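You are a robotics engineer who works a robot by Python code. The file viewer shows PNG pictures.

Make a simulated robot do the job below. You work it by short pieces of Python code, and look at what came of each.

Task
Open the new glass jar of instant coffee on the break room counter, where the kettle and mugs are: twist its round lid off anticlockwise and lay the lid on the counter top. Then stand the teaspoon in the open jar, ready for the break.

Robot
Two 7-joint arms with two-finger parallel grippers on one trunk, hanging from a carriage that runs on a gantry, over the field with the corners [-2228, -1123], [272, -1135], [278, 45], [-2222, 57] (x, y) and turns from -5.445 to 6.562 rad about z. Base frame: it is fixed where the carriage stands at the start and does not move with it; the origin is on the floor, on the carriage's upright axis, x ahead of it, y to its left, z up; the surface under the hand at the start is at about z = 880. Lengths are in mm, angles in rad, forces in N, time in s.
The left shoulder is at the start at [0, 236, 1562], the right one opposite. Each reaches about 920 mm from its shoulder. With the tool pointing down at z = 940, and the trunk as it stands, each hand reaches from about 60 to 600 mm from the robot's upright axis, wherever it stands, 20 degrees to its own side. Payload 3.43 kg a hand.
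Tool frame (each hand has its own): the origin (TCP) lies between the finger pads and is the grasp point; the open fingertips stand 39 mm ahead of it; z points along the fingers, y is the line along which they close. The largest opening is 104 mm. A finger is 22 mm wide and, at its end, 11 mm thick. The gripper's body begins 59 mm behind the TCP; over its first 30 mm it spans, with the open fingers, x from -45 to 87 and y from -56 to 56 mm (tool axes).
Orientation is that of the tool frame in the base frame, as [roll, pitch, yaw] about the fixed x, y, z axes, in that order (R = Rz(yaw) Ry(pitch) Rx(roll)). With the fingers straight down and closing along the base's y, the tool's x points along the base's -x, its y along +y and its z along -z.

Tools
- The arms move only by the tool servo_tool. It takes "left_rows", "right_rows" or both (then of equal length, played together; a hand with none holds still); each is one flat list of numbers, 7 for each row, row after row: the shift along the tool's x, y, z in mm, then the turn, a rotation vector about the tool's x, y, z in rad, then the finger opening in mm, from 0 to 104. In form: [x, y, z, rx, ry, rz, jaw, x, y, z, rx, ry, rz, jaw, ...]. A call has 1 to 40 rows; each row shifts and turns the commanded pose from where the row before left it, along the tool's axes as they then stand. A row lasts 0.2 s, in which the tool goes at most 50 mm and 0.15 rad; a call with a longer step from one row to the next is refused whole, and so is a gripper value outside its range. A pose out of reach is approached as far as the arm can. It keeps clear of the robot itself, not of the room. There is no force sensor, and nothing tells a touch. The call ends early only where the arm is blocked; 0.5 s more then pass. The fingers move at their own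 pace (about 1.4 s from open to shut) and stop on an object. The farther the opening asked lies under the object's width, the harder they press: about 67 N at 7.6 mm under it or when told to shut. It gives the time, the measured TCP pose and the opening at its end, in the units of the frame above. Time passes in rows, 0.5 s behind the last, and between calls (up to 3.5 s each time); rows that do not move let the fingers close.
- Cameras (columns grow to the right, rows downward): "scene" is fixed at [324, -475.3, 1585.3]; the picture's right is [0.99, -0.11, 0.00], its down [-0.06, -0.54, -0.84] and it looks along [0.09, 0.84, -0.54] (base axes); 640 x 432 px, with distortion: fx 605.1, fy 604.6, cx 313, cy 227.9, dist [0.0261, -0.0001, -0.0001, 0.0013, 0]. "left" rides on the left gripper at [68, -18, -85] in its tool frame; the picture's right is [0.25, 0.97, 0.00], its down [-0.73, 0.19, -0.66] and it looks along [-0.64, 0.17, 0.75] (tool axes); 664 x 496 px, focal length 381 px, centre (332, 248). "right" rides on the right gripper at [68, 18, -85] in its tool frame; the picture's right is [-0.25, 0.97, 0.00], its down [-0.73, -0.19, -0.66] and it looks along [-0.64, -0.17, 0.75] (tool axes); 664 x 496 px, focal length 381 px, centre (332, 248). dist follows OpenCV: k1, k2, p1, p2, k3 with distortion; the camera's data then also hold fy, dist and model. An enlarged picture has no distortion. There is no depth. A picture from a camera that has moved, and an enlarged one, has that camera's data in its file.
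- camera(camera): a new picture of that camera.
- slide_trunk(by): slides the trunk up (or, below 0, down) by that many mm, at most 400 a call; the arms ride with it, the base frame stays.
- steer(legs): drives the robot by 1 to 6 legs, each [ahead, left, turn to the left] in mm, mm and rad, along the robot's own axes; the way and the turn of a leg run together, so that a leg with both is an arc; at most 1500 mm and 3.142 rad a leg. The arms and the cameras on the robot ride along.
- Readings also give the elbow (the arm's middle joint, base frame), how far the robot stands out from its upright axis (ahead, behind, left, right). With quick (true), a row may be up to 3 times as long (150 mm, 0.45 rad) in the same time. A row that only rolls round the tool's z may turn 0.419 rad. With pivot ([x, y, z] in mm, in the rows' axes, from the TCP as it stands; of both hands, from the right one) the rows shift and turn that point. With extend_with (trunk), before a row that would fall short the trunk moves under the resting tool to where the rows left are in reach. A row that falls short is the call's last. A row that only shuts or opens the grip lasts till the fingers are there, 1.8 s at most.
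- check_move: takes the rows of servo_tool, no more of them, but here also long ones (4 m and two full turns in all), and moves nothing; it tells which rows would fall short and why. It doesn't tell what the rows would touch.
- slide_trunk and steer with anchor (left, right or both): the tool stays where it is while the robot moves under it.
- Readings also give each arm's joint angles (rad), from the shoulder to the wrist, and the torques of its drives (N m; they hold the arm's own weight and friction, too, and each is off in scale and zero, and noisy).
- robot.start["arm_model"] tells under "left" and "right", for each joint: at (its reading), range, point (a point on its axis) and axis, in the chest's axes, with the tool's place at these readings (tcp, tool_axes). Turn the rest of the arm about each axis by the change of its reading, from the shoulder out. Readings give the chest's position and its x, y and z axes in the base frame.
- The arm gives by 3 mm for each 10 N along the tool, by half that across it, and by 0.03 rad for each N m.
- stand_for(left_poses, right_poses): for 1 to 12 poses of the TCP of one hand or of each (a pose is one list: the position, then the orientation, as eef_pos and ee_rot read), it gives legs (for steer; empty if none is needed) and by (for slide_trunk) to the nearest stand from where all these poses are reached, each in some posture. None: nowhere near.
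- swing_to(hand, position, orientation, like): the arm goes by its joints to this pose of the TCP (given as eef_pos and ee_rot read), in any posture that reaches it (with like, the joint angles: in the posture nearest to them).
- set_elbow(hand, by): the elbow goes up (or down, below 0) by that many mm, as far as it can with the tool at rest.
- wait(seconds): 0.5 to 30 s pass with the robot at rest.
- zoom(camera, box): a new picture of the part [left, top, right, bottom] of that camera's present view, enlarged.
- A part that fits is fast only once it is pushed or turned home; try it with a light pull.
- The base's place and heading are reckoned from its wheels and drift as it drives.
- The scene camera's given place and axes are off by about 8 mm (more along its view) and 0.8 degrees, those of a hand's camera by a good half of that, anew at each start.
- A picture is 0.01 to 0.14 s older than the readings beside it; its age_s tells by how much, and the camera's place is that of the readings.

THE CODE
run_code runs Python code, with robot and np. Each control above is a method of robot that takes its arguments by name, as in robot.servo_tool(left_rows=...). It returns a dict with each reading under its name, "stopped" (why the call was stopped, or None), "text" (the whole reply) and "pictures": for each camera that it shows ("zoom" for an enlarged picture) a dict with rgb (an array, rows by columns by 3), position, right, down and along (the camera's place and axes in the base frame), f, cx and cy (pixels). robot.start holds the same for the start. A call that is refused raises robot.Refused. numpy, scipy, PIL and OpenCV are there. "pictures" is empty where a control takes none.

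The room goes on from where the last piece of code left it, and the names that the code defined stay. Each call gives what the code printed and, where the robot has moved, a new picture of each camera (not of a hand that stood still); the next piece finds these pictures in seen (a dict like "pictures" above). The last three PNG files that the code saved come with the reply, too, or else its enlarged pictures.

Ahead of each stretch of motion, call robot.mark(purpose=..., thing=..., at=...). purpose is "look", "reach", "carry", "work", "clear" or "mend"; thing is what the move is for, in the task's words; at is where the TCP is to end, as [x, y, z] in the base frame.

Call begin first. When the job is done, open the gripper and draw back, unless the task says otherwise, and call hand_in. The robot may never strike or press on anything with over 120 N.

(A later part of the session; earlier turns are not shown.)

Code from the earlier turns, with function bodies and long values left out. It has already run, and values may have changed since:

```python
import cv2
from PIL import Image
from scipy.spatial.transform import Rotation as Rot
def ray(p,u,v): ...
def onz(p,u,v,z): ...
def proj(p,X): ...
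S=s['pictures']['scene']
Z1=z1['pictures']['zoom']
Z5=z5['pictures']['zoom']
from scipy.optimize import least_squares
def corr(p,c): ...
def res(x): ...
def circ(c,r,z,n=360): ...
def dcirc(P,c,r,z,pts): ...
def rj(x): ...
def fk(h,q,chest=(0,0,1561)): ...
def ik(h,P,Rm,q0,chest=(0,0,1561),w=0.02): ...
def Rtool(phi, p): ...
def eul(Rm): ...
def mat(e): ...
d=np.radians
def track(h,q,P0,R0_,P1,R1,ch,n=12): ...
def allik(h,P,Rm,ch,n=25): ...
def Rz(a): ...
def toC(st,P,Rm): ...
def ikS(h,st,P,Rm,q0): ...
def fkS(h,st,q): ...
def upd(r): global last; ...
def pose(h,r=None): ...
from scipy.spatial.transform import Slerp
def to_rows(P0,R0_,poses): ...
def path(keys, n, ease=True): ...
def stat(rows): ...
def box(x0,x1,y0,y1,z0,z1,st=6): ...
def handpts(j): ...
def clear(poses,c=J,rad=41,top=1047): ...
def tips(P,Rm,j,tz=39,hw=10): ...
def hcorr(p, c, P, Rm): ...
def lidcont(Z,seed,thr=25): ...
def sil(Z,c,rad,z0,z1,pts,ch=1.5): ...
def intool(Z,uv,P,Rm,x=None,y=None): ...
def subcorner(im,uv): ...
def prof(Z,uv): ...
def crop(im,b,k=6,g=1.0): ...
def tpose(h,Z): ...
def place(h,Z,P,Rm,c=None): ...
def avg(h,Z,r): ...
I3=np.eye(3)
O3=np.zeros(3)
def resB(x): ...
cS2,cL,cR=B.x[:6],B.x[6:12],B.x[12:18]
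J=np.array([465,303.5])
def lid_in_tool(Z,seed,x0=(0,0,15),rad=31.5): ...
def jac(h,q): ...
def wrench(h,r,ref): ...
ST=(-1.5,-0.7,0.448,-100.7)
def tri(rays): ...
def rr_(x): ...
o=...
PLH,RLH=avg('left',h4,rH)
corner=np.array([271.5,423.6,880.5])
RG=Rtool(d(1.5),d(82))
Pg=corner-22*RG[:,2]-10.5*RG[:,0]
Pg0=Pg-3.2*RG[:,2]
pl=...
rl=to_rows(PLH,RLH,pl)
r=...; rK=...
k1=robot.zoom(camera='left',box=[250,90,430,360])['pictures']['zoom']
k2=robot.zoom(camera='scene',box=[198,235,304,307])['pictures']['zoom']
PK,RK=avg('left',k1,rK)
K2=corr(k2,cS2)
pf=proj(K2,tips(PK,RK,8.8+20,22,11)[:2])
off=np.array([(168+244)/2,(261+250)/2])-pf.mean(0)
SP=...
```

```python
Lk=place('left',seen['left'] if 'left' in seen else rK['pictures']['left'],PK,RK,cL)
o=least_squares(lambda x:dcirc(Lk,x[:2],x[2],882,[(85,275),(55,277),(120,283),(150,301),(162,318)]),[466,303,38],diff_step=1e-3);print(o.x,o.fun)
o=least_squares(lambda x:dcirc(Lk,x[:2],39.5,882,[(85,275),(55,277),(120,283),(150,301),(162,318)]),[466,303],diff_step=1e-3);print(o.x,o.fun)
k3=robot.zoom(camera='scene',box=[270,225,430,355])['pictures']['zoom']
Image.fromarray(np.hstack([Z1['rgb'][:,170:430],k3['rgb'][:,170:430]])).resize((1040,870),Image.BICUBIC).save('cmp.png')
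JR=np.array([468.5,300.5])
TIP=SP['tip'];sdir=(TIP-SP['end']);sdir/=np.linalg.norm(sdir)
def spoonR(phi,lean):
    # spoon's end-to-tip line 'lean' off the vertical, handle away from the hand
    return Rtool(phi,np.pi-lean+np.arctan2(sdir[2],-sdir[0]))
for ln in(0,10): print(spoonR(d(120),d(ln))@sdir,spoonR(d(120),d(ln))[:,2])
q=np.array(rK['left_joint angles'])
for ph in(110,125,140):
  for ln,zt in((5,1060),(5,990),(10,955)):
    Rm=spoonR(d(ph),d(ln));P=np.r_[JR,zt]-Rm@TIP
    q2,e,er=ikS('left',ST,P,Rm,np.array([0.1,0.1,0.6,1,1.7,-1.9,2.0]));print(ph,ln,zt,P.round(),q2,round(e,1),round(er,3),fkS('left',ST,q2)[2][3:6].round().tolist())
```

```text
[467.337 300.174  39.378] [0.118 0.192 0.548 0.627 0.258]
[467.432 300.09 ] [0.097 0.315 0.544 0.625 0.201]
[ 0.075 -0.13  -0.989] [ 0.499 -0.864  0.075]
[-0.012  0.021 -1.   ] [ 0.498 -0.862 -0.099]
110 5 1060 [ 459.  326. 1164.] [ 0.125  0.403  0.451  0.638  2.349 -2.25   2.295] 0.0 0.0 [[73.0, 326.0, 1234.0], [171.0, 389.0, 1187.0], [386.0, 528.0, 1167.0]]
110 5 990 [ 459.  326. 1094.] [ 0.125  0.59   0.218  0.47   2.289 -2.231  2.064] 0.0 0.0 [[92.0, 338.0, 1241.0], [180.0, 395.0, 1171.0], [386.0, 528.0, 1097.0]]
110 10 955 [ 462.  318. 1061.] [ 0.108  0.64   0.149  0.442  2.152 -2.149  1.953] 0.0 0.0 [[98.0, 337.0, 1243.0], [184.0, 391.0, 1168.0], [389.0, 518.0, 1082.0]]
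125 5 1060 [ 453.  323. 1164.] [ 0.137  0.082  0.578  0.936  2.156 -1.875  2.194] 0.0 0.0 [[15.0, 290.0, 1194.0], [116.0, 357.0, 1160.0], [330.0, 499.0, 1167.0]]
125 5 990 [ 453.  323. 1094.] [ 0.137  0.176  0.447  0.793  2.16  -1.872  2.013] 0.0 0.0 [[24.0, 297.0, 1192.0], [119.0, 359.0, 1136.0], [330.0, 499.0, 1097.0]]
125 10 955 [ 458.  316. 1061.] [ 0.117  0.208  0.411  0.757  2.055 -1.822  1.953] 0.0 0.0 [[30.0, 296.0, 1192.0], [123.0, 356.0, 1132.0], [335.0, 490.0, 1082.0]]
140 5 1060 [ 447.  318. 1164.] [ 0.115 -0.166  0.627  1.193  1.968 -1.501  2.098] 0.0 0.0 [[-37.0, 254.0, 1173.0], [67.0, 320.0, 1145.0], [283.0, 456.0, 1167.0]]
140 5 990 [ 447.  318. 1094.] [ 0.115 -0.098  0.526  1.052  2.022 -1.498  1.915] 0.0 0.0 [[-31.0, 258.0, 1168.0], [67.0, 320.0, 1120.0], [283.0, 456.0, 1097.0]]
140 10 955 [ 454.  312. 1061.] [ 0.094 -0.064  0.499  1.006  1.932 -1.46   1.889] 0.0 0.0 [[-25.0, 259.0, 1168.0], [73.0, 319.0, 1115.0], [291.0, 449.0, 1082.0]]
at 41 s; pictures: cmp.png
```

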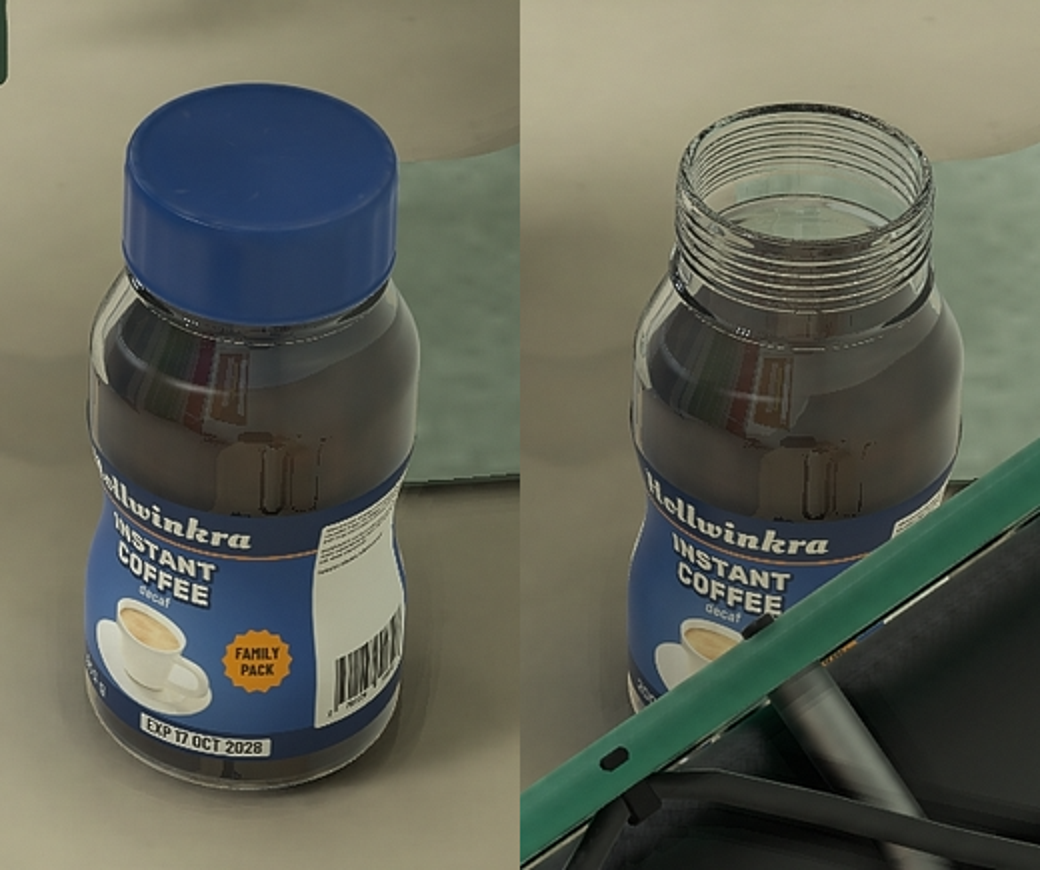

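```python
JR=np.array([468.5,300.0])
def spoonR(phi,lean): return Rtool(phi,np.pi-lean-np.arctan2(sdir[2],-sdir[0]))
PHS=d(130);RU=spoonR(PHS,d(2));print(RU@sdir,RU[:,2])
PU=np.r_[JR,1062]-RU@TIP
spts=np.r_[np.array(list(SP.values())),[[-80,14,25],[-80,-14,25],[-80,0,32],[-95,9,28],[-95,-9,28]]]
def sclear(poses):
    out=[]
    for p,r_,j in poses:
        X=spts@r_.T+p;dr=np.linalg.norm(X[:,:2]-JR,axis=1)-np.where(X[:,2]<1015,41,30);dz=X[:,2]-1044
        dd=np.where((dr>0)&(dz>0),np.hypot(dr,dz),np.maximum(dr,dz));out.append((int(dd.min()),int(X[:,2].min()-880)))
    return out
sl=Slerp([0,1],Rot.from_matrix([RK,RU]));print(np.linalg.norm(Rot.from_matrix(RU@RK.T).as_rotvec()))
ks=[(0,PK,RK,1),(0.3,[305,412,1050],sl(0.28).as_matrix(),1),(0.6,[360,380,1145],sl(0.64).as_matrix(),1),(0.85,[425,338,1175],sl(0.92).as_matrix(),1),(1,PU,RU,1)]
pl=path(ks,26);rl=to_rows(PK,RK,pl);print(PU,stat(rl),clear(pl,JR));print(sclear(pl))
q=np.array(rK['left_joint angles'])
for i,(p,r_,j) in enumerate(pl):
    q,e,er=ikS('left',ST,p,r_,q)
    if i%3==1: print(q,round(e,1),round(er,3),fkS('left',ST,q)[2][5].round())
print(robot.check_move(left_rows=rl)['text'])
```

```text
[-0.022  0.027 -0.999] [ 0.639 -0.761 -0.11 ]
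2.530677867550632
[ 457.43   313.192 1168.317] (26, np.float64(20.4), np.float64(0.15)) (np.float64(95.9), np.float64(35.3))
[(107, 52), (109, 60), (110, 68), (112, 76), (113, 85), (114, 95), (114, 105), (113, 114), (115, 123), (122, 132), (118, 143), (114, 153), (108, 162), (102, 169), (94, 174), (84, 177), (73, 181), (61, 184), (47, 187), (36, 188), (27, 188), (24, 187), (22, 186), (21, 185), (19, 183), (18, 182)]
[ 0.103 -0.02   0.109  1.677  0.829 -2.107  0.286] 0.0 0.0 [ 258.  435. 1177.]
[ 0.135  0.039  0.195  1.586  1.115 -2.394  0.637] 0.0 0.0 [ 276.  462. 1207.]
[ 0.17   0.054  0.418  1.368  1.54  -2.724  1.147] 0.0 0.0 [ 295.  495. 1236.]
[ 0.215 -0.016  0.898  0.87   1.911 -2.861  1.607] 0.0 0.0 [ 309.  534. 1256.]
[ 0.241  0.018  1.051  0.619  2.113 -2.749  1.922] 0.0 0.0 [ 314.  556. 1261.]
[ 0.236 -0.002  1.034  0.623  2.119 -2.434  2.056] 0.0 0.0 [ 312.  551. 1243.]
[ 0.195 -0.09   1.041  0.678  2.061 -2.074  2.123] 0.0 0.0 [ 310.  522. 1221.]
[ 0.147 -0.137  1.039  0.703  2.013 -1.854  2.131] 0.0 0.0 [ 315.  495. 1205.]
[ 0.11  -0.157  1.03   0.708  1.985 -1.721  2.123] 0.0 0.0 [ 320.  476. 1192.]
every row is in reach
at 41 s; pictures: scene
```

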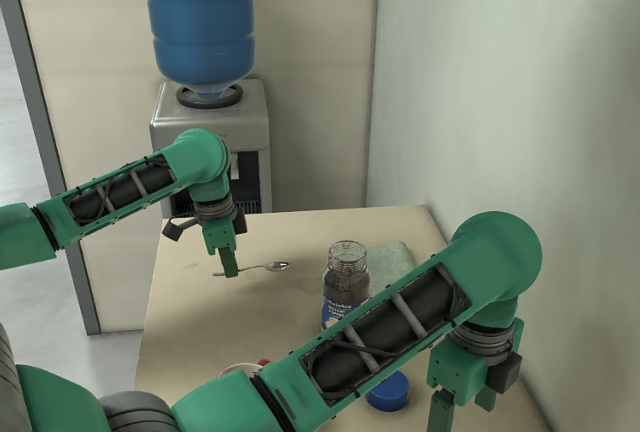

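```python
ks=[(0,PK,RK,1),(0.15,[288,419,995],Rtool(d(22),d(86)),1),(0.3,[305,410,1045],Rtool(d(44),d(93)),1),(0.45,[330,396,1097],Rtool(d(66),d(104)),1),(0.6,[362,377,1142],Rtool(d(87),d(119)),1),(0.8,[414,344,1174],Rtool(d(111),d(145)),1),(1,PU,RU,1)]
pl=path(ks,28);rl=to_rows(PK,RK,pl);print(stat(rl),clear(pl,JR),min(x[0] for x in sclear(pl)))
q=np.array(rK['left_joint angles']);m=0
for p,r_,j in pl:
    q,e,er=ikS('left',ST,p,r_,q);m=max(m,abs(q[5]))
print(m);ck=robot.check_move(left_rows=rl);print(ck['text'])
if 'every row is in reach' in ck['text'] and stat(rl)[2]<0.15:
    robot.mark(purpose='carry',thing='teaspoon',at=[float(x) for x in PU])
    r=upd(robot.servo_tool(left_rows=rl));rM=r;print(r['left_joint torques'])
    m2=robot.zoom(camera='scene',box=[260,135,440,305])['pictures']['zoom']
```

```text
(28, np.float64(18.5), np.float64(0.137)) (np.float64(93.0), np.float64(34.1)) 18
2.862339878749401
every row is in reach
stopped None
clock 46.7
left_eef_pos [456.5, 314.2, 1167.9]
left_ee_rot [-3.096, -1.464, -0.916]
left_gripper_width 8.8
left_joint angles [0.112, -0.206, 1.203, 0.531, 1.991, -1.714, 2.059]
right_eef_pos [553.3, -13.0, 1032.2]
right_ee_rot [3.141, 0.0, 2.228]
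right_gripper_width 89.5
right_joint angles [0.03, 0.206, 0.148, 1.532, 2.218, 2.416, -2.73]
robot x, y, heading [-2.2, 0.5, 0.444]
chest position [0.1, -1.0, 1461.9]
[0.77, 18.7, 15.14, 9.98, 1.63, 0.39, 0.13]
at 47 s; pictures: scene, left, 083_zoom.png
```

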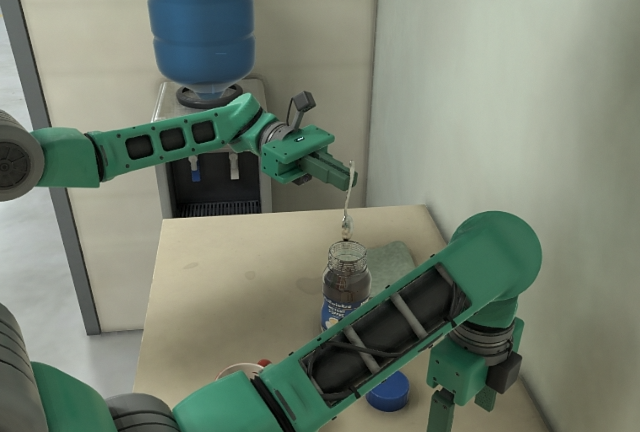

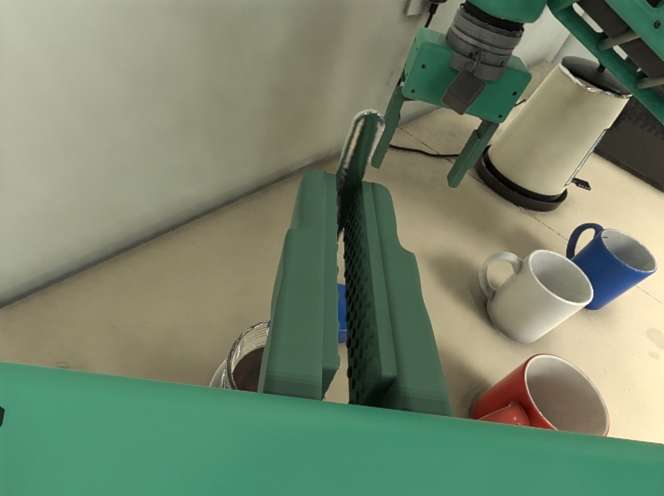

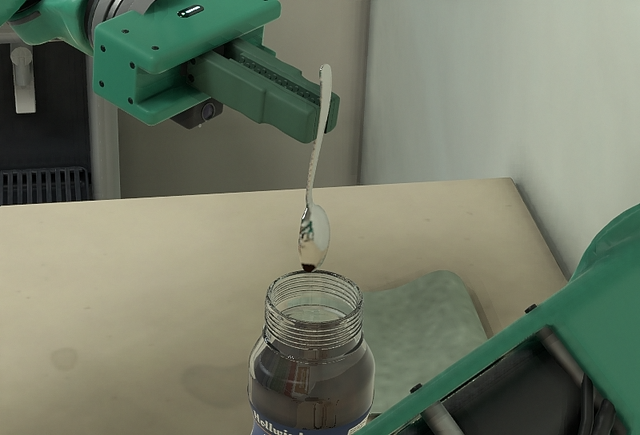

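```python
PM,RM=avg('left',seen['left'],rM);M2=corr(m2,cS2)
print('tip',PM+RM@TIP,proj(M2,PM+RM@TIP),'end',proj(M2,PM+RM@SP['end']),'rim c',proj(M2,np.r_[JR,1043.5]))
Lm=place('left',seen['left'],PM,RM,cL)
print(dcirc(Lm,JR,29.4,1043.5,[(268,321),(243,333),(227,358),(227,380)]))
tipnow=PM+RM@TIP
if np.linalg.norm(tipnow[:2]-JR)<6:
    dz=tipnow[2]-991
    pl=[(PM+[0,0,-z],RM,1) for z in (5,16,30,43,54,61,66,dz)]
    robot.mark(purpose='carry',thing='teaspoon',at=[float(x) for x in pl[-1][0]])
    r=upd(robot.servo_tool(left_rows=to_rows(PM,RM,pl)));rN=r;print(r['left_joint torques'],wrench('left',r,rM))
    n2=robot.zoom(camera='scene',box=[285,180,415,310])['pictures']['zoom']
    n1=robot.zoom(camera='left',box=[180,90,460,410])['pictures']['zoom']
```

```text
tip [ 467.958  300.408 1061.778] [311.994 270.867] end [325.691  63.926] rim c [311.995 296.249]
[np.float64(2.846357527100999), np.float64(3.537617677999358), np.float64(3.8611981502502593), np.float64(2.5620312454991523)]
stopped None
clock 48.8
left_eef_pos [456.2, 315.2, 1099.6]
left_ee_rot [-3.094, -1.461, -0.919]
left_gripper_width 8.8
left_joint angles [0.113, -0.099, 1.031, 0.442, 2.005, -1.698, 1.897]
right_eef_pos [553.2, -13.1, 1032.1]
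right_ee_rot [3.141, 0.0, 2.228]
right_gripper_width 89.5
right_joint angles [0.03, 0.206, 0.148, 1.532, 2.218, 2.416, -2.73]
robot x, y, heading [-2.2, 0.5, 0.444]
chest position [0.0, -1.1, 1461.9]
[0.92, 18.38, 14.53, 10.12, 1.53, 0.39, 0.05] [-0.086 -0.021 -1.014  0.034 -0.236  0.153]
at 49 s; pictures: scene, left, 086_zoom.png, 087_zoom.png
```

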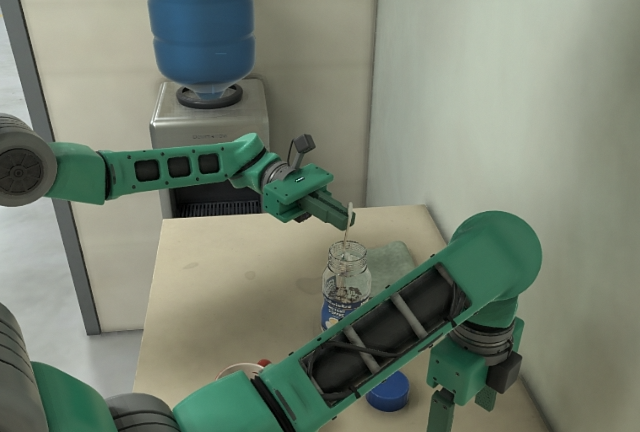

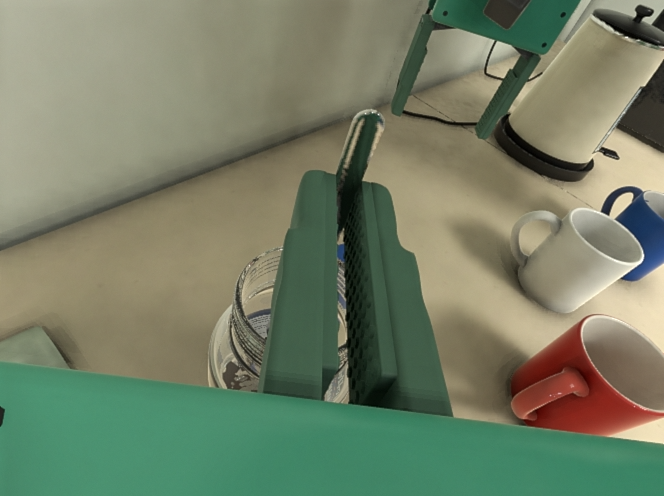

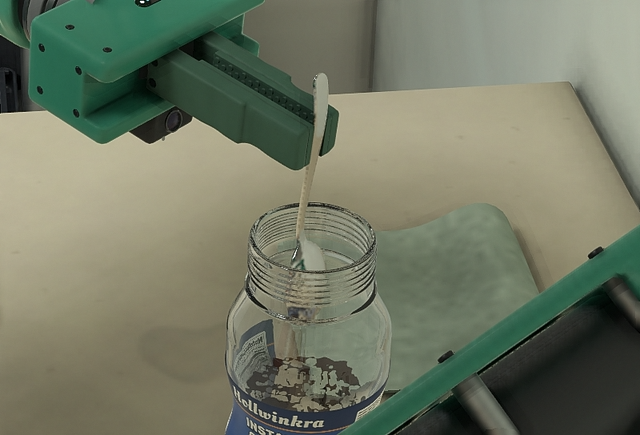

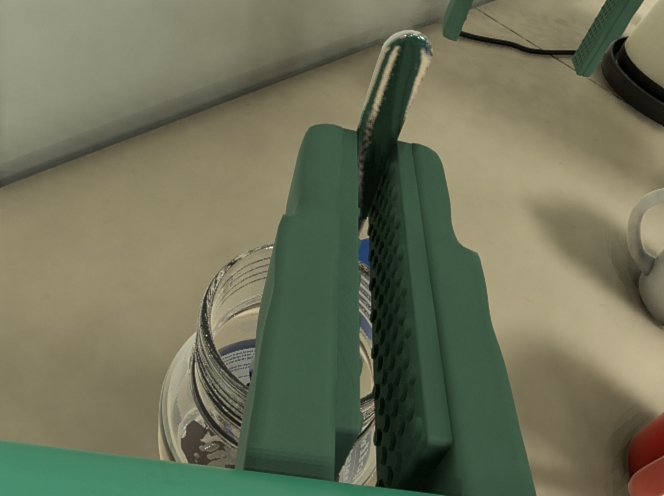

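```python
n3=robot.zoom(camera='scene',box=[295,255,401,345])['pictures']['zoom']
n4=robot.zoom(camera='left',box=[190,235,370,405])['pictures']['zoom']
n5=robot.zoom(camera='scene',box=[220,200,480,420])['pictures']['zoom']
N3=corr(n3,cS2)
for z in(885,900,930,960,996): print(z,proj(N3,np.r_[JR,z]).round())
PN,RN=avg('left',n4,rN);print(PN+RN@TIP,proj(N3,PN+RN@TIP))
```

```text
885 [299. 352.]
900 [301. 319.]
930 [303. 253.]
960 [306. 184.]
996 [310.  98.]
[467.395 302.452 993.006] [304.765 100.94 ]
at 49 s; pictures: 089_zoom.png, 090_zoom.png, 091_zoom.png
```

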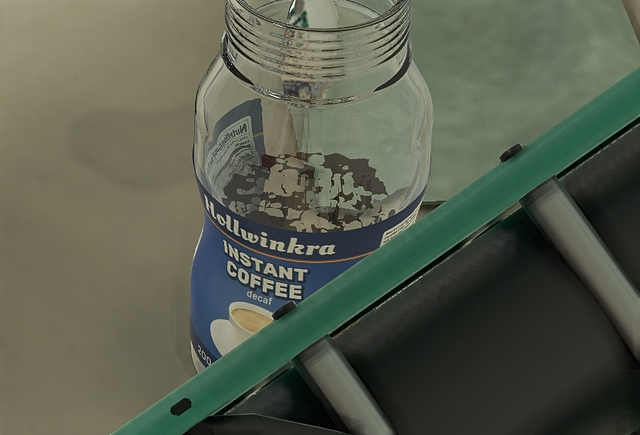

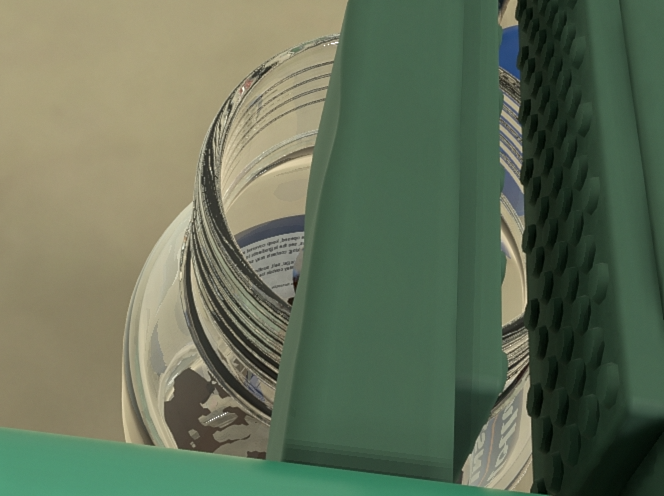

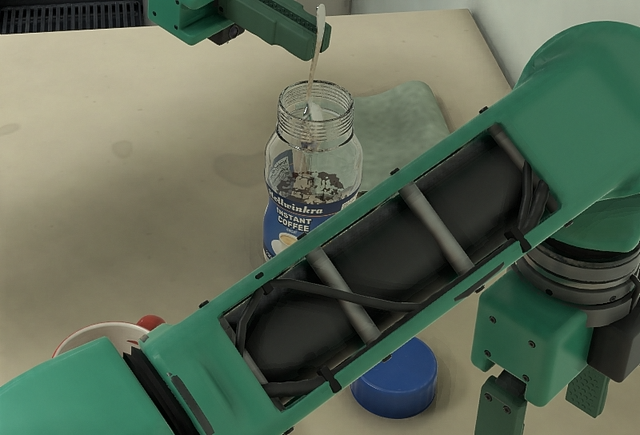

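```python
n6=robot.zoom(camera='scene',box=[318,275,372,315])['pictures']['zoom']
n7=robot.zoom(camera='left',box=[200,320,290,400])['pictures']['zoom']
N4=place('left',n4,PN,RN,cL)
def along(Z,uv):
    o,dd=ray(Z,*uv);return [(z,int(np.linalg.norm((o+dd*(z-o[2])/dd[2])[:2]-JR))) for z in(990,970,950,930,910,890)]
for uv in[(165,390),(200,372),(260,430),(290,295)]: print('L',uv,along(N4,uv))
for uv in[(305,155),(222,195),(388,195),(305,230)]: print('S',uv,along(N3,uv))
```

```text
L (165, 390) [(990, 34), (970, 33), (950, 35), (930, 38), (910, 43), (890, 49)]
L (200, 372) [(990, 28), (970, 27), (950, 30), (930, 34), (910, 40), (890, 48)]
L (260, 430) [(990, 23), (970, 17), (950, 14), (930, 15), (910, 20), (890, 26)]
L (290, 295) [(990, 16), (970, 23), (950, 32), (930, 42), (910, 53), (890, 64)]
S (305, 155) [(990, 23), (970, 2), (950, 28), (930, 53), (910, 79), (890, 105)]
S (222, 195) [(990, 52), (970, 34), (950, 28), (930, 41), (910, 61), (890, 84)]
S (388, 195) [(990, 49), (970, 31), (950, 29), (930, 44), (910, 65), (890, 88)]
S (305, 230) [(990, 61), (970, 36), (950, 12), (930, 12), (910, 36), (890, 60)]
at 49 s; pictures: 092_zoom.png, 093_zoom.png
```

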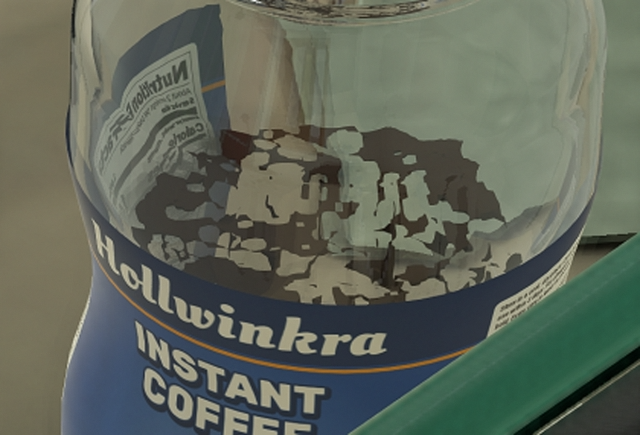

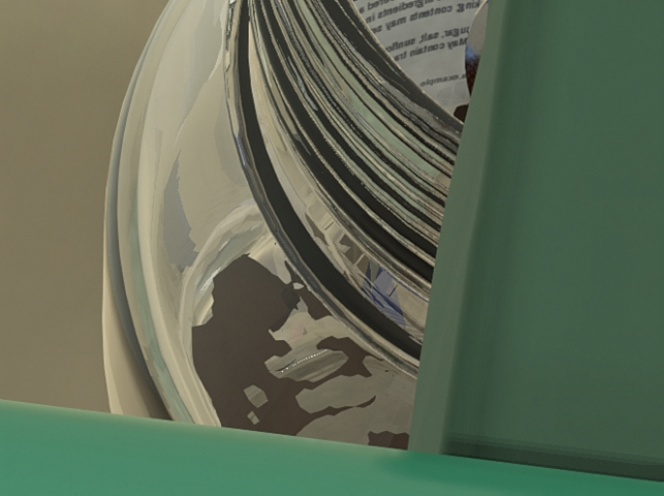

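```python
ST=(0.0,-1.1,0.448,-99.1)
prev=rN;Pc=PN.copy();log=[]
robot.mark(purpose='carry',thing='teaspoon',at=[float(PN[0]),float(PN[1]),float(PN[2]-33)])
for k,step in enumerate((9,12,12)):
    v=RN.T@np.array([0,0,-step/2])
    r=robot.servo_tool(left_rows=[float(v[0]),float(v[1]),float(v[2]),0,0,0,1]*2)
    w=wrench('left',r,prev);print(r['left_eef_pos'],r['left_ee_rot'],r['left_gripper_width'],r['left_joint torques'],w[:3],r['stopped'])
    log.append(r);moved=prev['left_eef_pos'][2]-r['left_eef_pos'][2];prev=r
    if r['stopped'] or w[2]<-3.5 or moved<step-4: break
upd(r);rO=r
o2=robot.zoom(camera='scene',box=[285,200,415,335])['pictures']['zoom']
o1=robot.zoom(camera='left',box=[180,90,460,410])['pictures']['zoom']
```

```text
[456.1, 314.0, 1091.3] [-3.092, -1.461, -0.922] 8.8 [1.0, 19.54, 14.13, 9.27, 1.5, 0.32, 0.05] [ 8.813  6.017 -4.864] None
stopped None
clock 49.5
left_eef_pos [456.1, 314.0, 1091.3]
left_ee_rot [-3.092, -1.461, -0.922]
left_gripper_width 8.8
left_joint angles [0.112, -0.084, 1.007, 0.429, 2.007, -1.693, 1.874]
right_eef_pos [553.2, -13.1, 1032.1]
right_ee_rot [3.141, 0.0, 2.228]
right_gripper_width 88.9
right_joint angles [0.03, 0.206, 0.148, 1.532, 2.218, 2.416, -2.73]
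robot x, y, heading [-2.2, 0.5, 0.444]
chest position [0.0, -1.1, 1461.9]
at 50 s; pictures: scene, left, 095_zoom.png, 096_zoom.png
```

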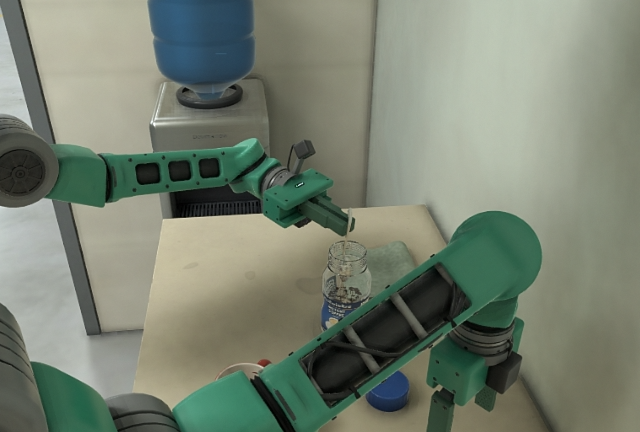

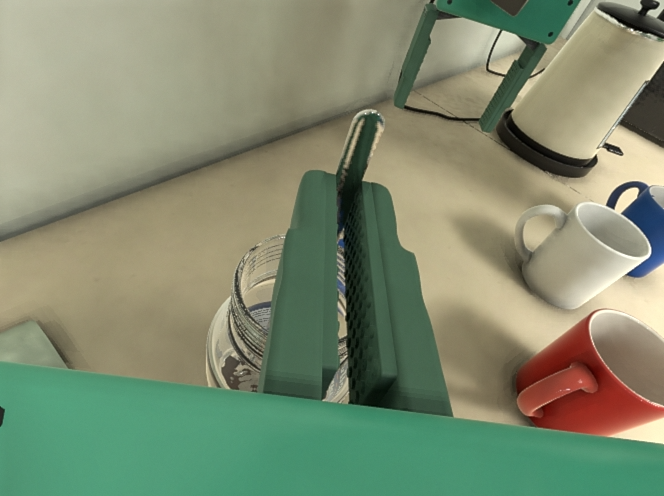

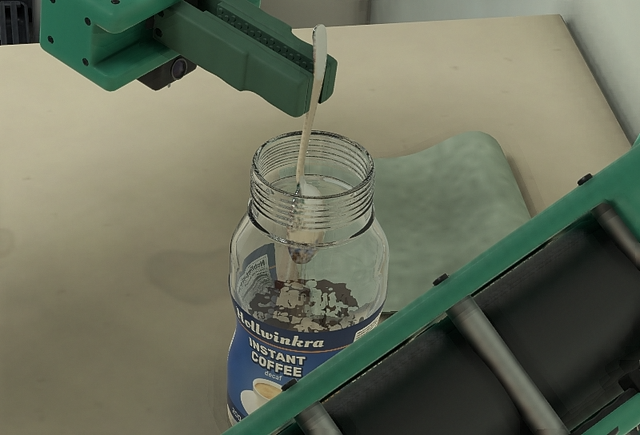

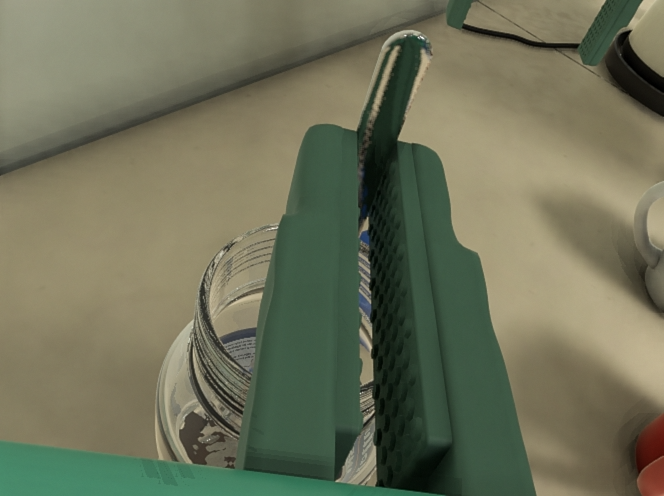

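```python
o3=robot.zoom(camera='left',box=[195,220,365,400])['pictures']['zoom']
o4=robot.zoom(camera='scene',box=[305,200,395,285])['pictures']['zoom']
PO,RO=avg('left',o3,rO);print(PO,PO+RO@TIP)
ims=[]
for Z,raw in((place('left',o3,PO,RO,cL),o3),(corr(o4,cS2),o4)):
    im=raw['rgb'].copy()
    for rad in(29.4,26.4):
        for u,v in proj(Z,circ(JR,rad,1043.5,48)): cv2.circle(im,(int(round(u)),int(round(v))),1,(255,0,0),-1)
    for u,v in proj(Z,tips(PO,RO,8.8+20,22,10.5)): cv2.circle(im,(int(round(u)),int(round(v))),2,(255,255,0),-1)
    ims.append(im)
Image.fromarray(ims[0]).save('ov1.png');Image.fromarray(ims[1]).save('ov2.png')
```

```text
[ 455.695  313.11  1089.816] [467.257 300.242 983.512]
at 50 s; pictures: ov1.png, ov2.png
```

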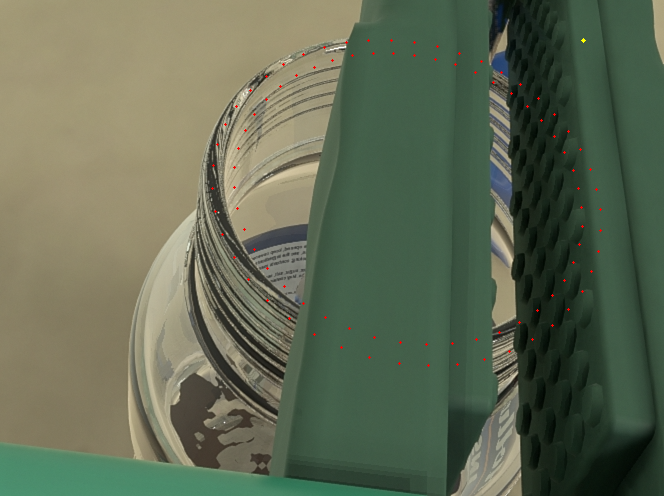

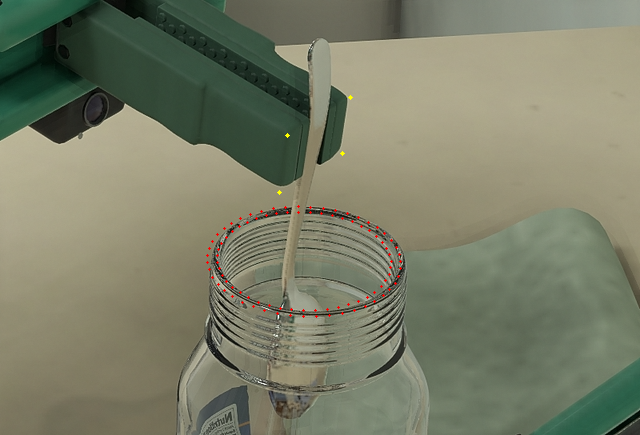

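```python
JR=np.array([469.7,300.5]);hd=-np.array([np.cos(PHS),np.sin(PHS),0])
RF=Rtool(PHS,np.pi-d(20));CORN=np.array([-11,0,22.])
PF=np.r_[JR,1038]+6*hd-RF@CORN
print('final',PF,'tip',PF+RF@TIP,np.linalg.norm((PF+RF@TIP)[:2]-JR))
def rimclear(p,r_,j=12):
    F=np.r_[box(-11,11,-j/2-11,j/2+11,-7,22,2),box(-11,11,-j/2-19,j/2+19,-60,-7,2)]@r_.T+p
    rr_=np.linalg.norm(F[:,:2]-JR,axis=1);dr=np.maximum(27-rr_,rr_-30);dz=F[:,2]-1043.5
    return np.where((dr>0)&(dz>0),np.hypot(dr,dz),np.maximum(dr,dz)).min().round(1)
print(rimclear(PF,RF))
pl=path([(0,PO,RO,1),(1,PF+[0,0,12],RF,1)],6)
robot.mark(purpose='carry',thing='teaspoon',at=[float(x) for x in PF])
r=robot.servo_tool(left_rows=to_rows(PO,RO,pl));log=[r]
print(r['left_eef_pos'],r['left_joint torques'],r['stopped'])
v=RF.T@np.array([0,0,-6.]);t5=r['left_joint torques'][4]
if t5>1.0 and not r['stopped']:
  for k in range(2):
    r=robot.servo_tool(left_rows=[float(v[0]),float(v[1]),float(v[2]),0,0,0,1]);log.append(r)
    print(r['left_eef_pos'],r['left_joint torques'],r['stopped'])
    if r['stopped'] or r['left_joint torques'][4]<t5-0.4: break
upd(r);rP=r
p2=robot.zoom(camera='scene',box=[285,200,415,335])['pictures']['zoom']
p1=robot.zoom(camera='left',box=[160,90,480,410])['pictures']['zoom']
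```

```text
final [ 462.687  308.858 1055.861] tip [457.271 315.312 948.489] 19.336238599928222
3.9
[463.1, 310.1, 1067.9] [0.37, 19.54, 15.1, 9.67, 1.62, 0.28, 0.09] None
[463.3, 310.0, 1060.5] [0.73, 20.07, 14.6, 9.81, 1.71, 0.39, 0.03] None
[462.4, 310.3, 1053.9] [0.21, 18.76, 15.12, 10.23, 1.48, 0.36, 0.1] None
stopped None
clock 52.6
left_eef_pos [462.4, 310.3, 1053.9]
left_ee_rot [3.132, -1.225, -0.859]
left_gripper_width 8.8
left_joint angles [0.075, -0.082, 1.03, 0.433, 1.73, -1.6, 1.929]
right_eef_pos [553.2, -13.1, 1032.1]
right_ee_rot [3.141, 0.0, 2.228]
right_gripper_width 89.6
right_joint angles [0.03, 0.206, 0.148, 1.532, 2.218, 2.416, -2.73]
robot x, y, heading [-2.2, 0.5, 0.444]
chest position [0.0, -1.1, 1461.9]
at 53 s; pictures: scene, left, 103_zoom.png, 104_zoom.png
```

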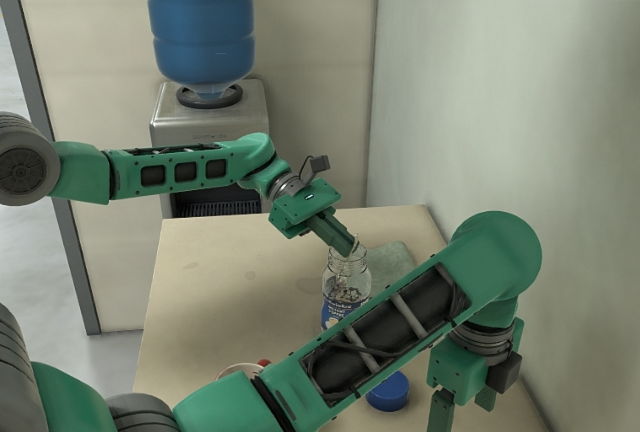

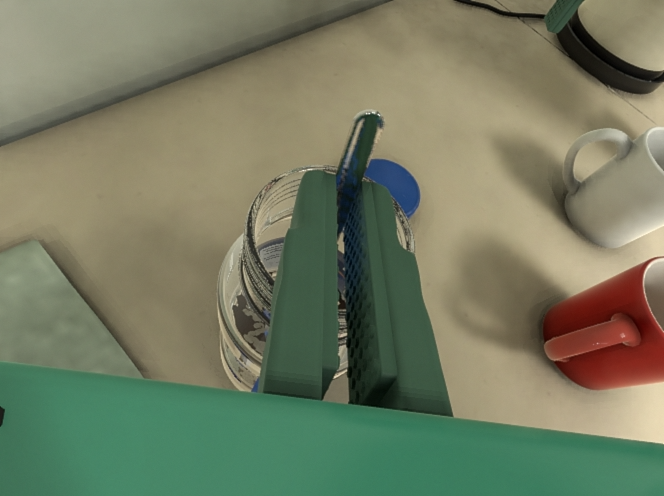

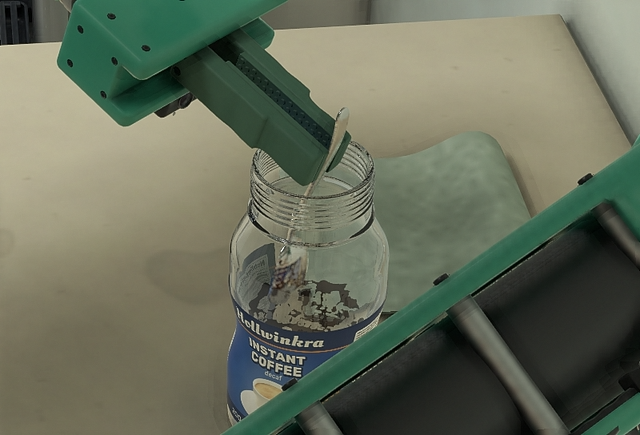

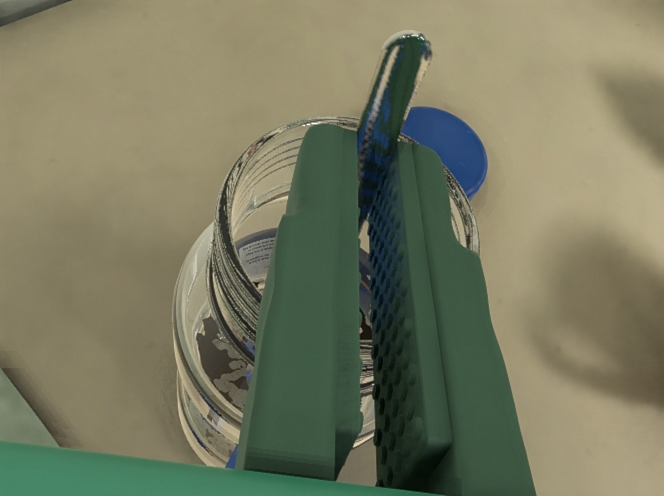

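```python
p3=robot.zoom(camera='scene',box=[305,255,390,325])['pictures']['zoom']
p4=robot.zoom(camera='left',box=[210,215,380,395])['pictures']['zoom']
PP,RP=avg('left',p4,rP);print(PP,PP+RP@TIP,proj(corr(p3,cS2),PP+RP@TIP),rimclear(PP,RP),rimclear(PP,RP,16))
rc=robot.camera(camera='right')
```

```text
[ 462.496  309.712 1054.483] [456.945 315.728 947.092] [251.38  240.629] 2.3 1.6
at 53 s; pictures: 106_zoom.png, 107_zoom.png
```

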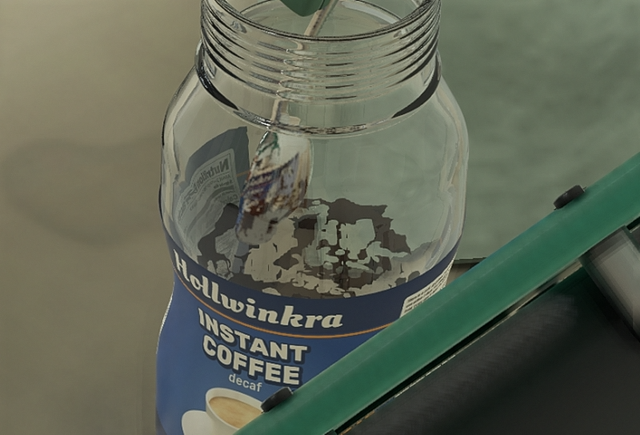

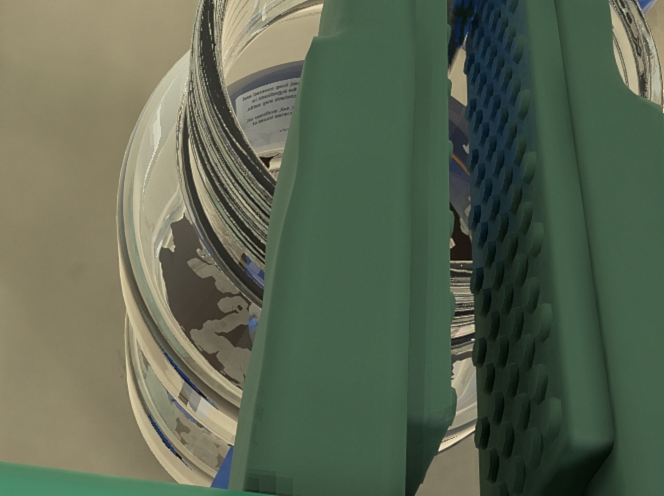

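```python
robot.mark(purpose='clear',thing='teaspoon',at=[float(x) for x in PP])
r=upd(robot.servo_tool(left_rows=[0,0,0,0,0,0,15]));rQ=r
q2=robot.zoom(camera='scene',box=[285,200,415,335])['pictures']['zoom']
q1=robot.zoom(camera='left',box=[160,60,480,410])['pictures']['zoom']
```

```text
stopped None
clock 54.1
left_eef_pos [462.4, 310.2, 1054.0]
left_ee_rot [3.132, -1.223, -0.859]
left_gripper_width 15.2
left_joint angles [0.075, -0.082, 1.03, 0.435, 1.73, -1.6, 1.929]
right_eef_pos [553.2, -13.1, 1032.1]
right_ee_rot [3.141, 0.0, 2.228]
right_gripper_width 89.1
right_joint angles [0.03, 0.206, 0.148, 1.532, 2.218, 2.416, -2.73]
robot x, y, heading [-2.2, 0.5, 0.444]
chest position [0.0, -1.1, 1461.9]
at 54 s; pictures: scene, left, 110_zoom.png, 111_zoom.png
```

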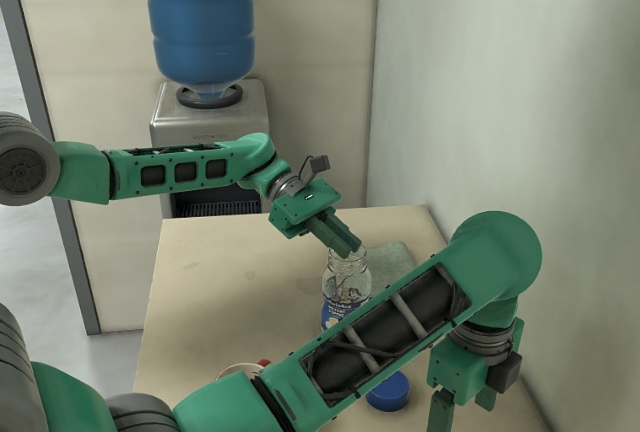

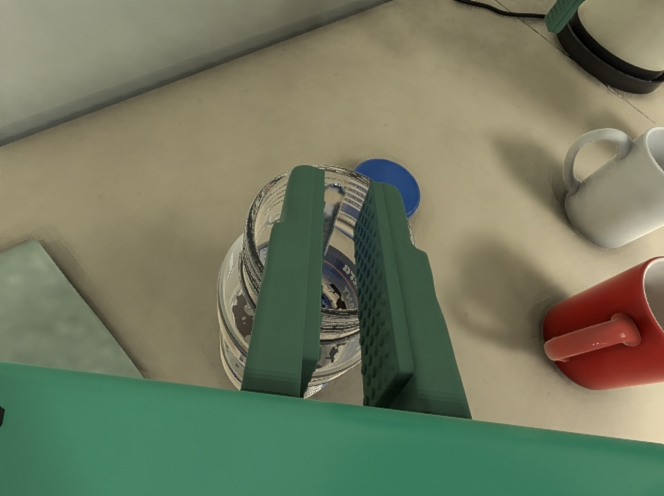

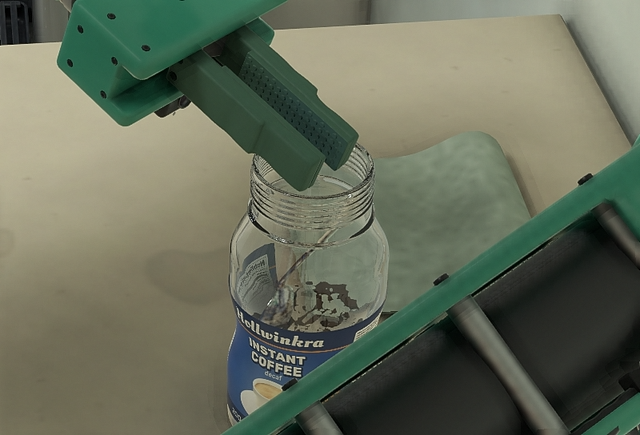

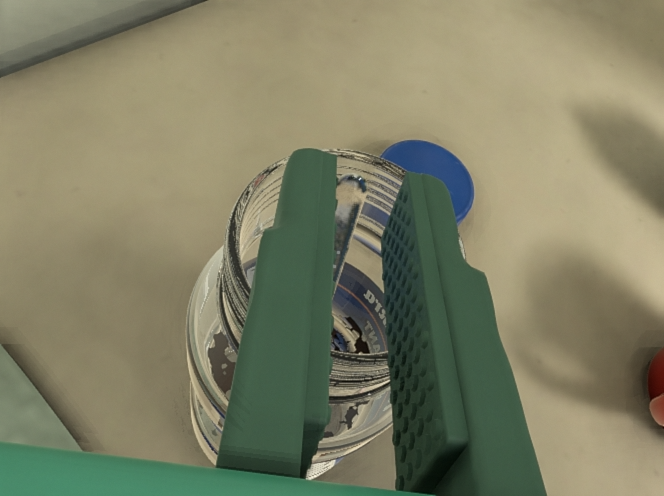

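```python
PQ,RQ=avg('left',q1,rQ)
Pend=PQ-95*hd+[0,0,65];Rend=Rtool(PHS,np.pi-d(14))
pl=path([(0,PQ,RQ,15),(0.3,PQ-12*hd+[0,0,24],RQ,19),(1,Pend,Rend,80)],8)
print([rimclear(*x) for x in pl])
robot.mark(purpose='clear',thing='teaspoon and jar',at=[float(x) for x in Pend])
r=upd(robot.servo_tool(left_rows=to_rows(PQ,RQ,pl)));rR=r
r2=robot.zoom(camera='scene',box=[295,232,415,335])['pictures']['zoom']
r1=robot.zoom(camera='left',box=[190,150,450,420])['pictures']['zoom']
```

```text
[np.float64(7.0), np.float64(11.7), np.float64(20.2), np.float64(31.0), np.float64(42.1), np.float64(56.6), np.float64(71.5), np.float64(83.4)]
stopped None
clock 56.6
left_eef_pos [403.6, 382.5, 1121.0]
left_ee_rot [3.137, -1.321, -0.865]
left_gripper_width 79.6
left_joint angles [0.278, -0.195, 1.194, 0.482, 1.937, -1.913, 2.094]
right_eef_pos [553.3, -13.2, 1032.1]
right_ee_rot [3.141, 0.0, 2.228]
right_gripper_width 89.1
right_joint angles [0.03, 0.206, 0.148, 1.532, 2.22, 2.416, -2.73]
robot x, y, heading [-2.2, 0.5, 0.444]
chest position [0.0, -1.2, 1461.8]
at 57 s; pictures: scene, left, 114_zoom.png, 115_zoom.png
```

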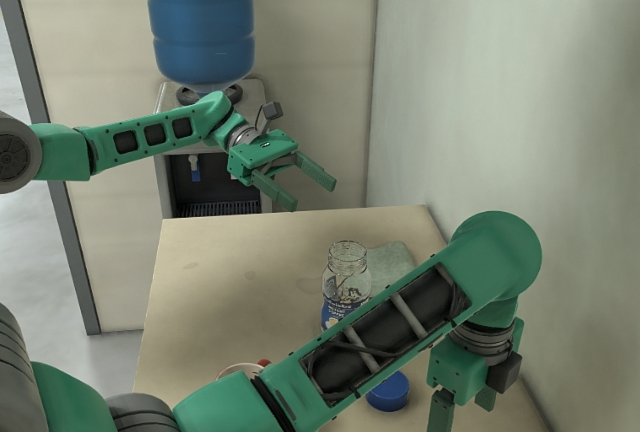

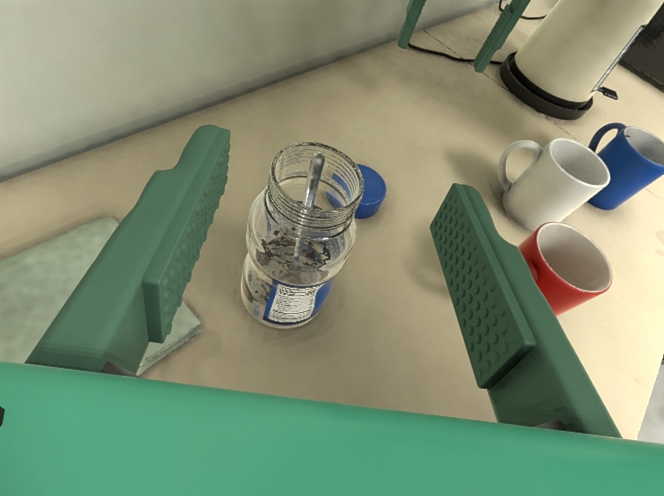

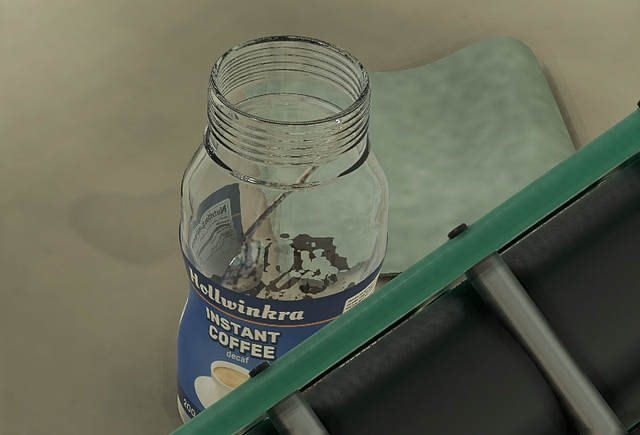

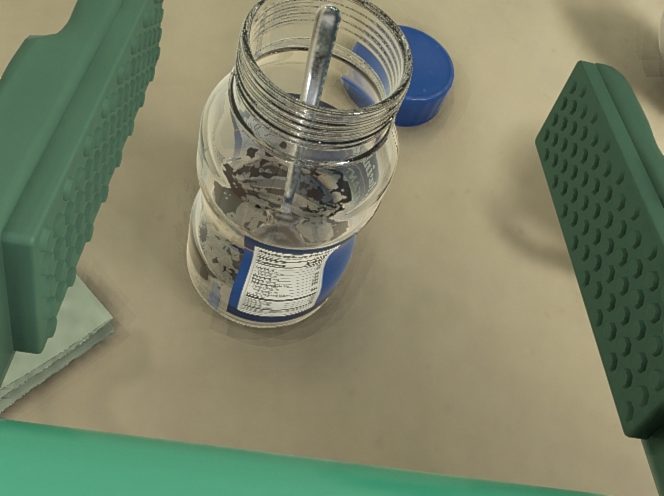

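```python
PR_,RR_=avg('left',r1,rR);R1=place('left',r1,PR_,RR_,cL);R2=corr(r2,cS2)
o,dd=ray(R1,330,7);t=np.arange(100,350,.2);X=o+np.outer(t,dd);k=np.where((np.linalg.norm(X[:,:2]-JR,axis=1)<25.5))[0][-1];endp=X[k]
neck,e=tri([ray(R1,288,212),ray(R2,243,240)]);print('end',endp,'neck',neck,e,np.linalg.norm(endp-neck),np.degrees(np.arccos((endp-neck)[2]/np.linalg.norm(endp-neck))))
print('tip est',endp+(neck-endp)*139/np.linalg.norm(endp-neck))
s1=robot.zoom(camera='left',box=[220,125,400,345])['pictures']['zoom']
s2=robot.zoom(camera='left',box=[440,0,664,330])['pictures']['zoom']
now=robot.camera(camera='scene')['pictures']['scene']
Image.fromarray(np.hstack([crop(S['rgb'],[200,220,450,432],2),crop(now['rgb'],[200,220,450,432],2)])).save('cmp.png')
Image.fromarray(s1['rgb']).save('s1.png');Image.fromarray(s2['rgb']).save('s2.png')
```

```text
end [ 487.838  282.726 1037.516] neck [458.076 312.831 960.04 ] [1.5, 1.5] 88.28643652350121 28.65202595471289
tip est [440.981 330.124 915.536]
at 61 s; pictures: cmp.png, s1.png, s2.png
```

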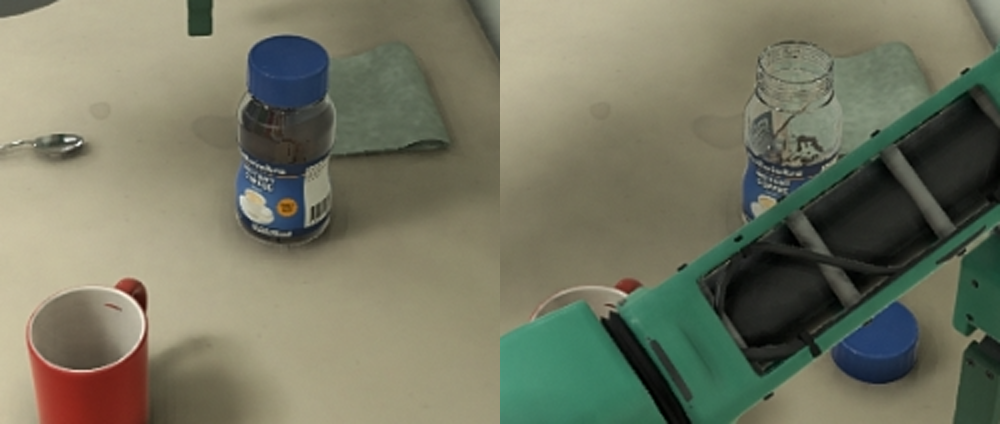

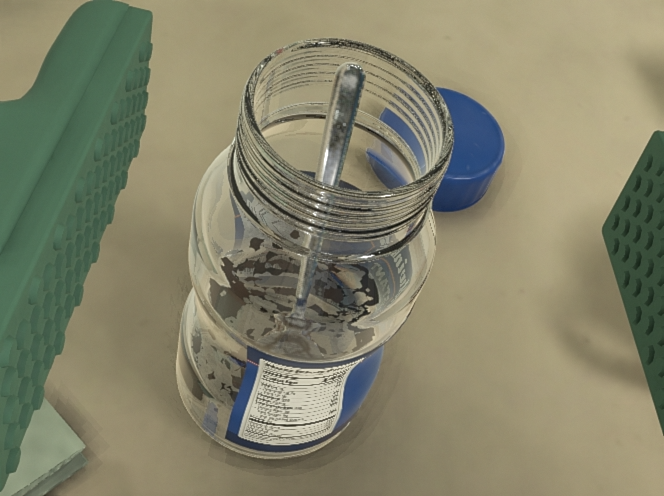

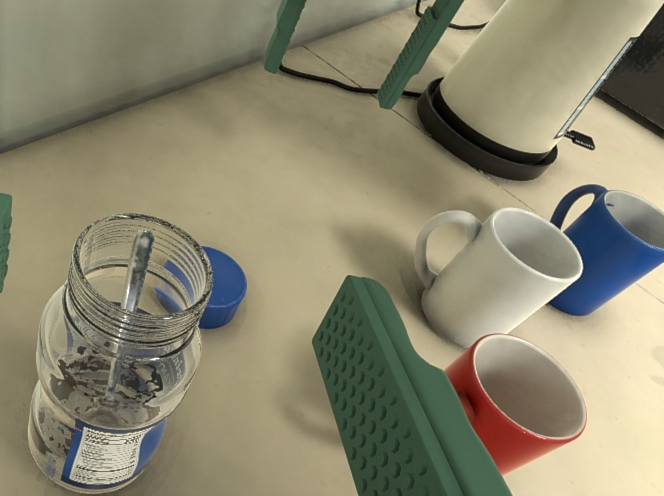

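```python
r=robot.wait(seconds=3);print(r['clock'],r['left_gripper_width'],r['right_gripper_width'])
t1=robot.zoom(camera='left',box=[220,125,400,345])['pictures']['zoom']
t2=robot.zoom(camera='scene',box=[295,232,415,335])['pictures']['zoom']
Image.fromarray(np.hstack([s1['rgb'][:,150:520],t1['rgb'][:,150:520]])).save('cmp.png')
Image.fromarray(np.hstack([r2['rgb'][:,150:450],t2['rgb'][:,150:450]])).resize((1200,870),Image.BICUBIC).save('cmp2.png')
```

```text
67.4 79.4 88.2
at 68 s; pictures: scene, cmp.png, cmp2.png
```

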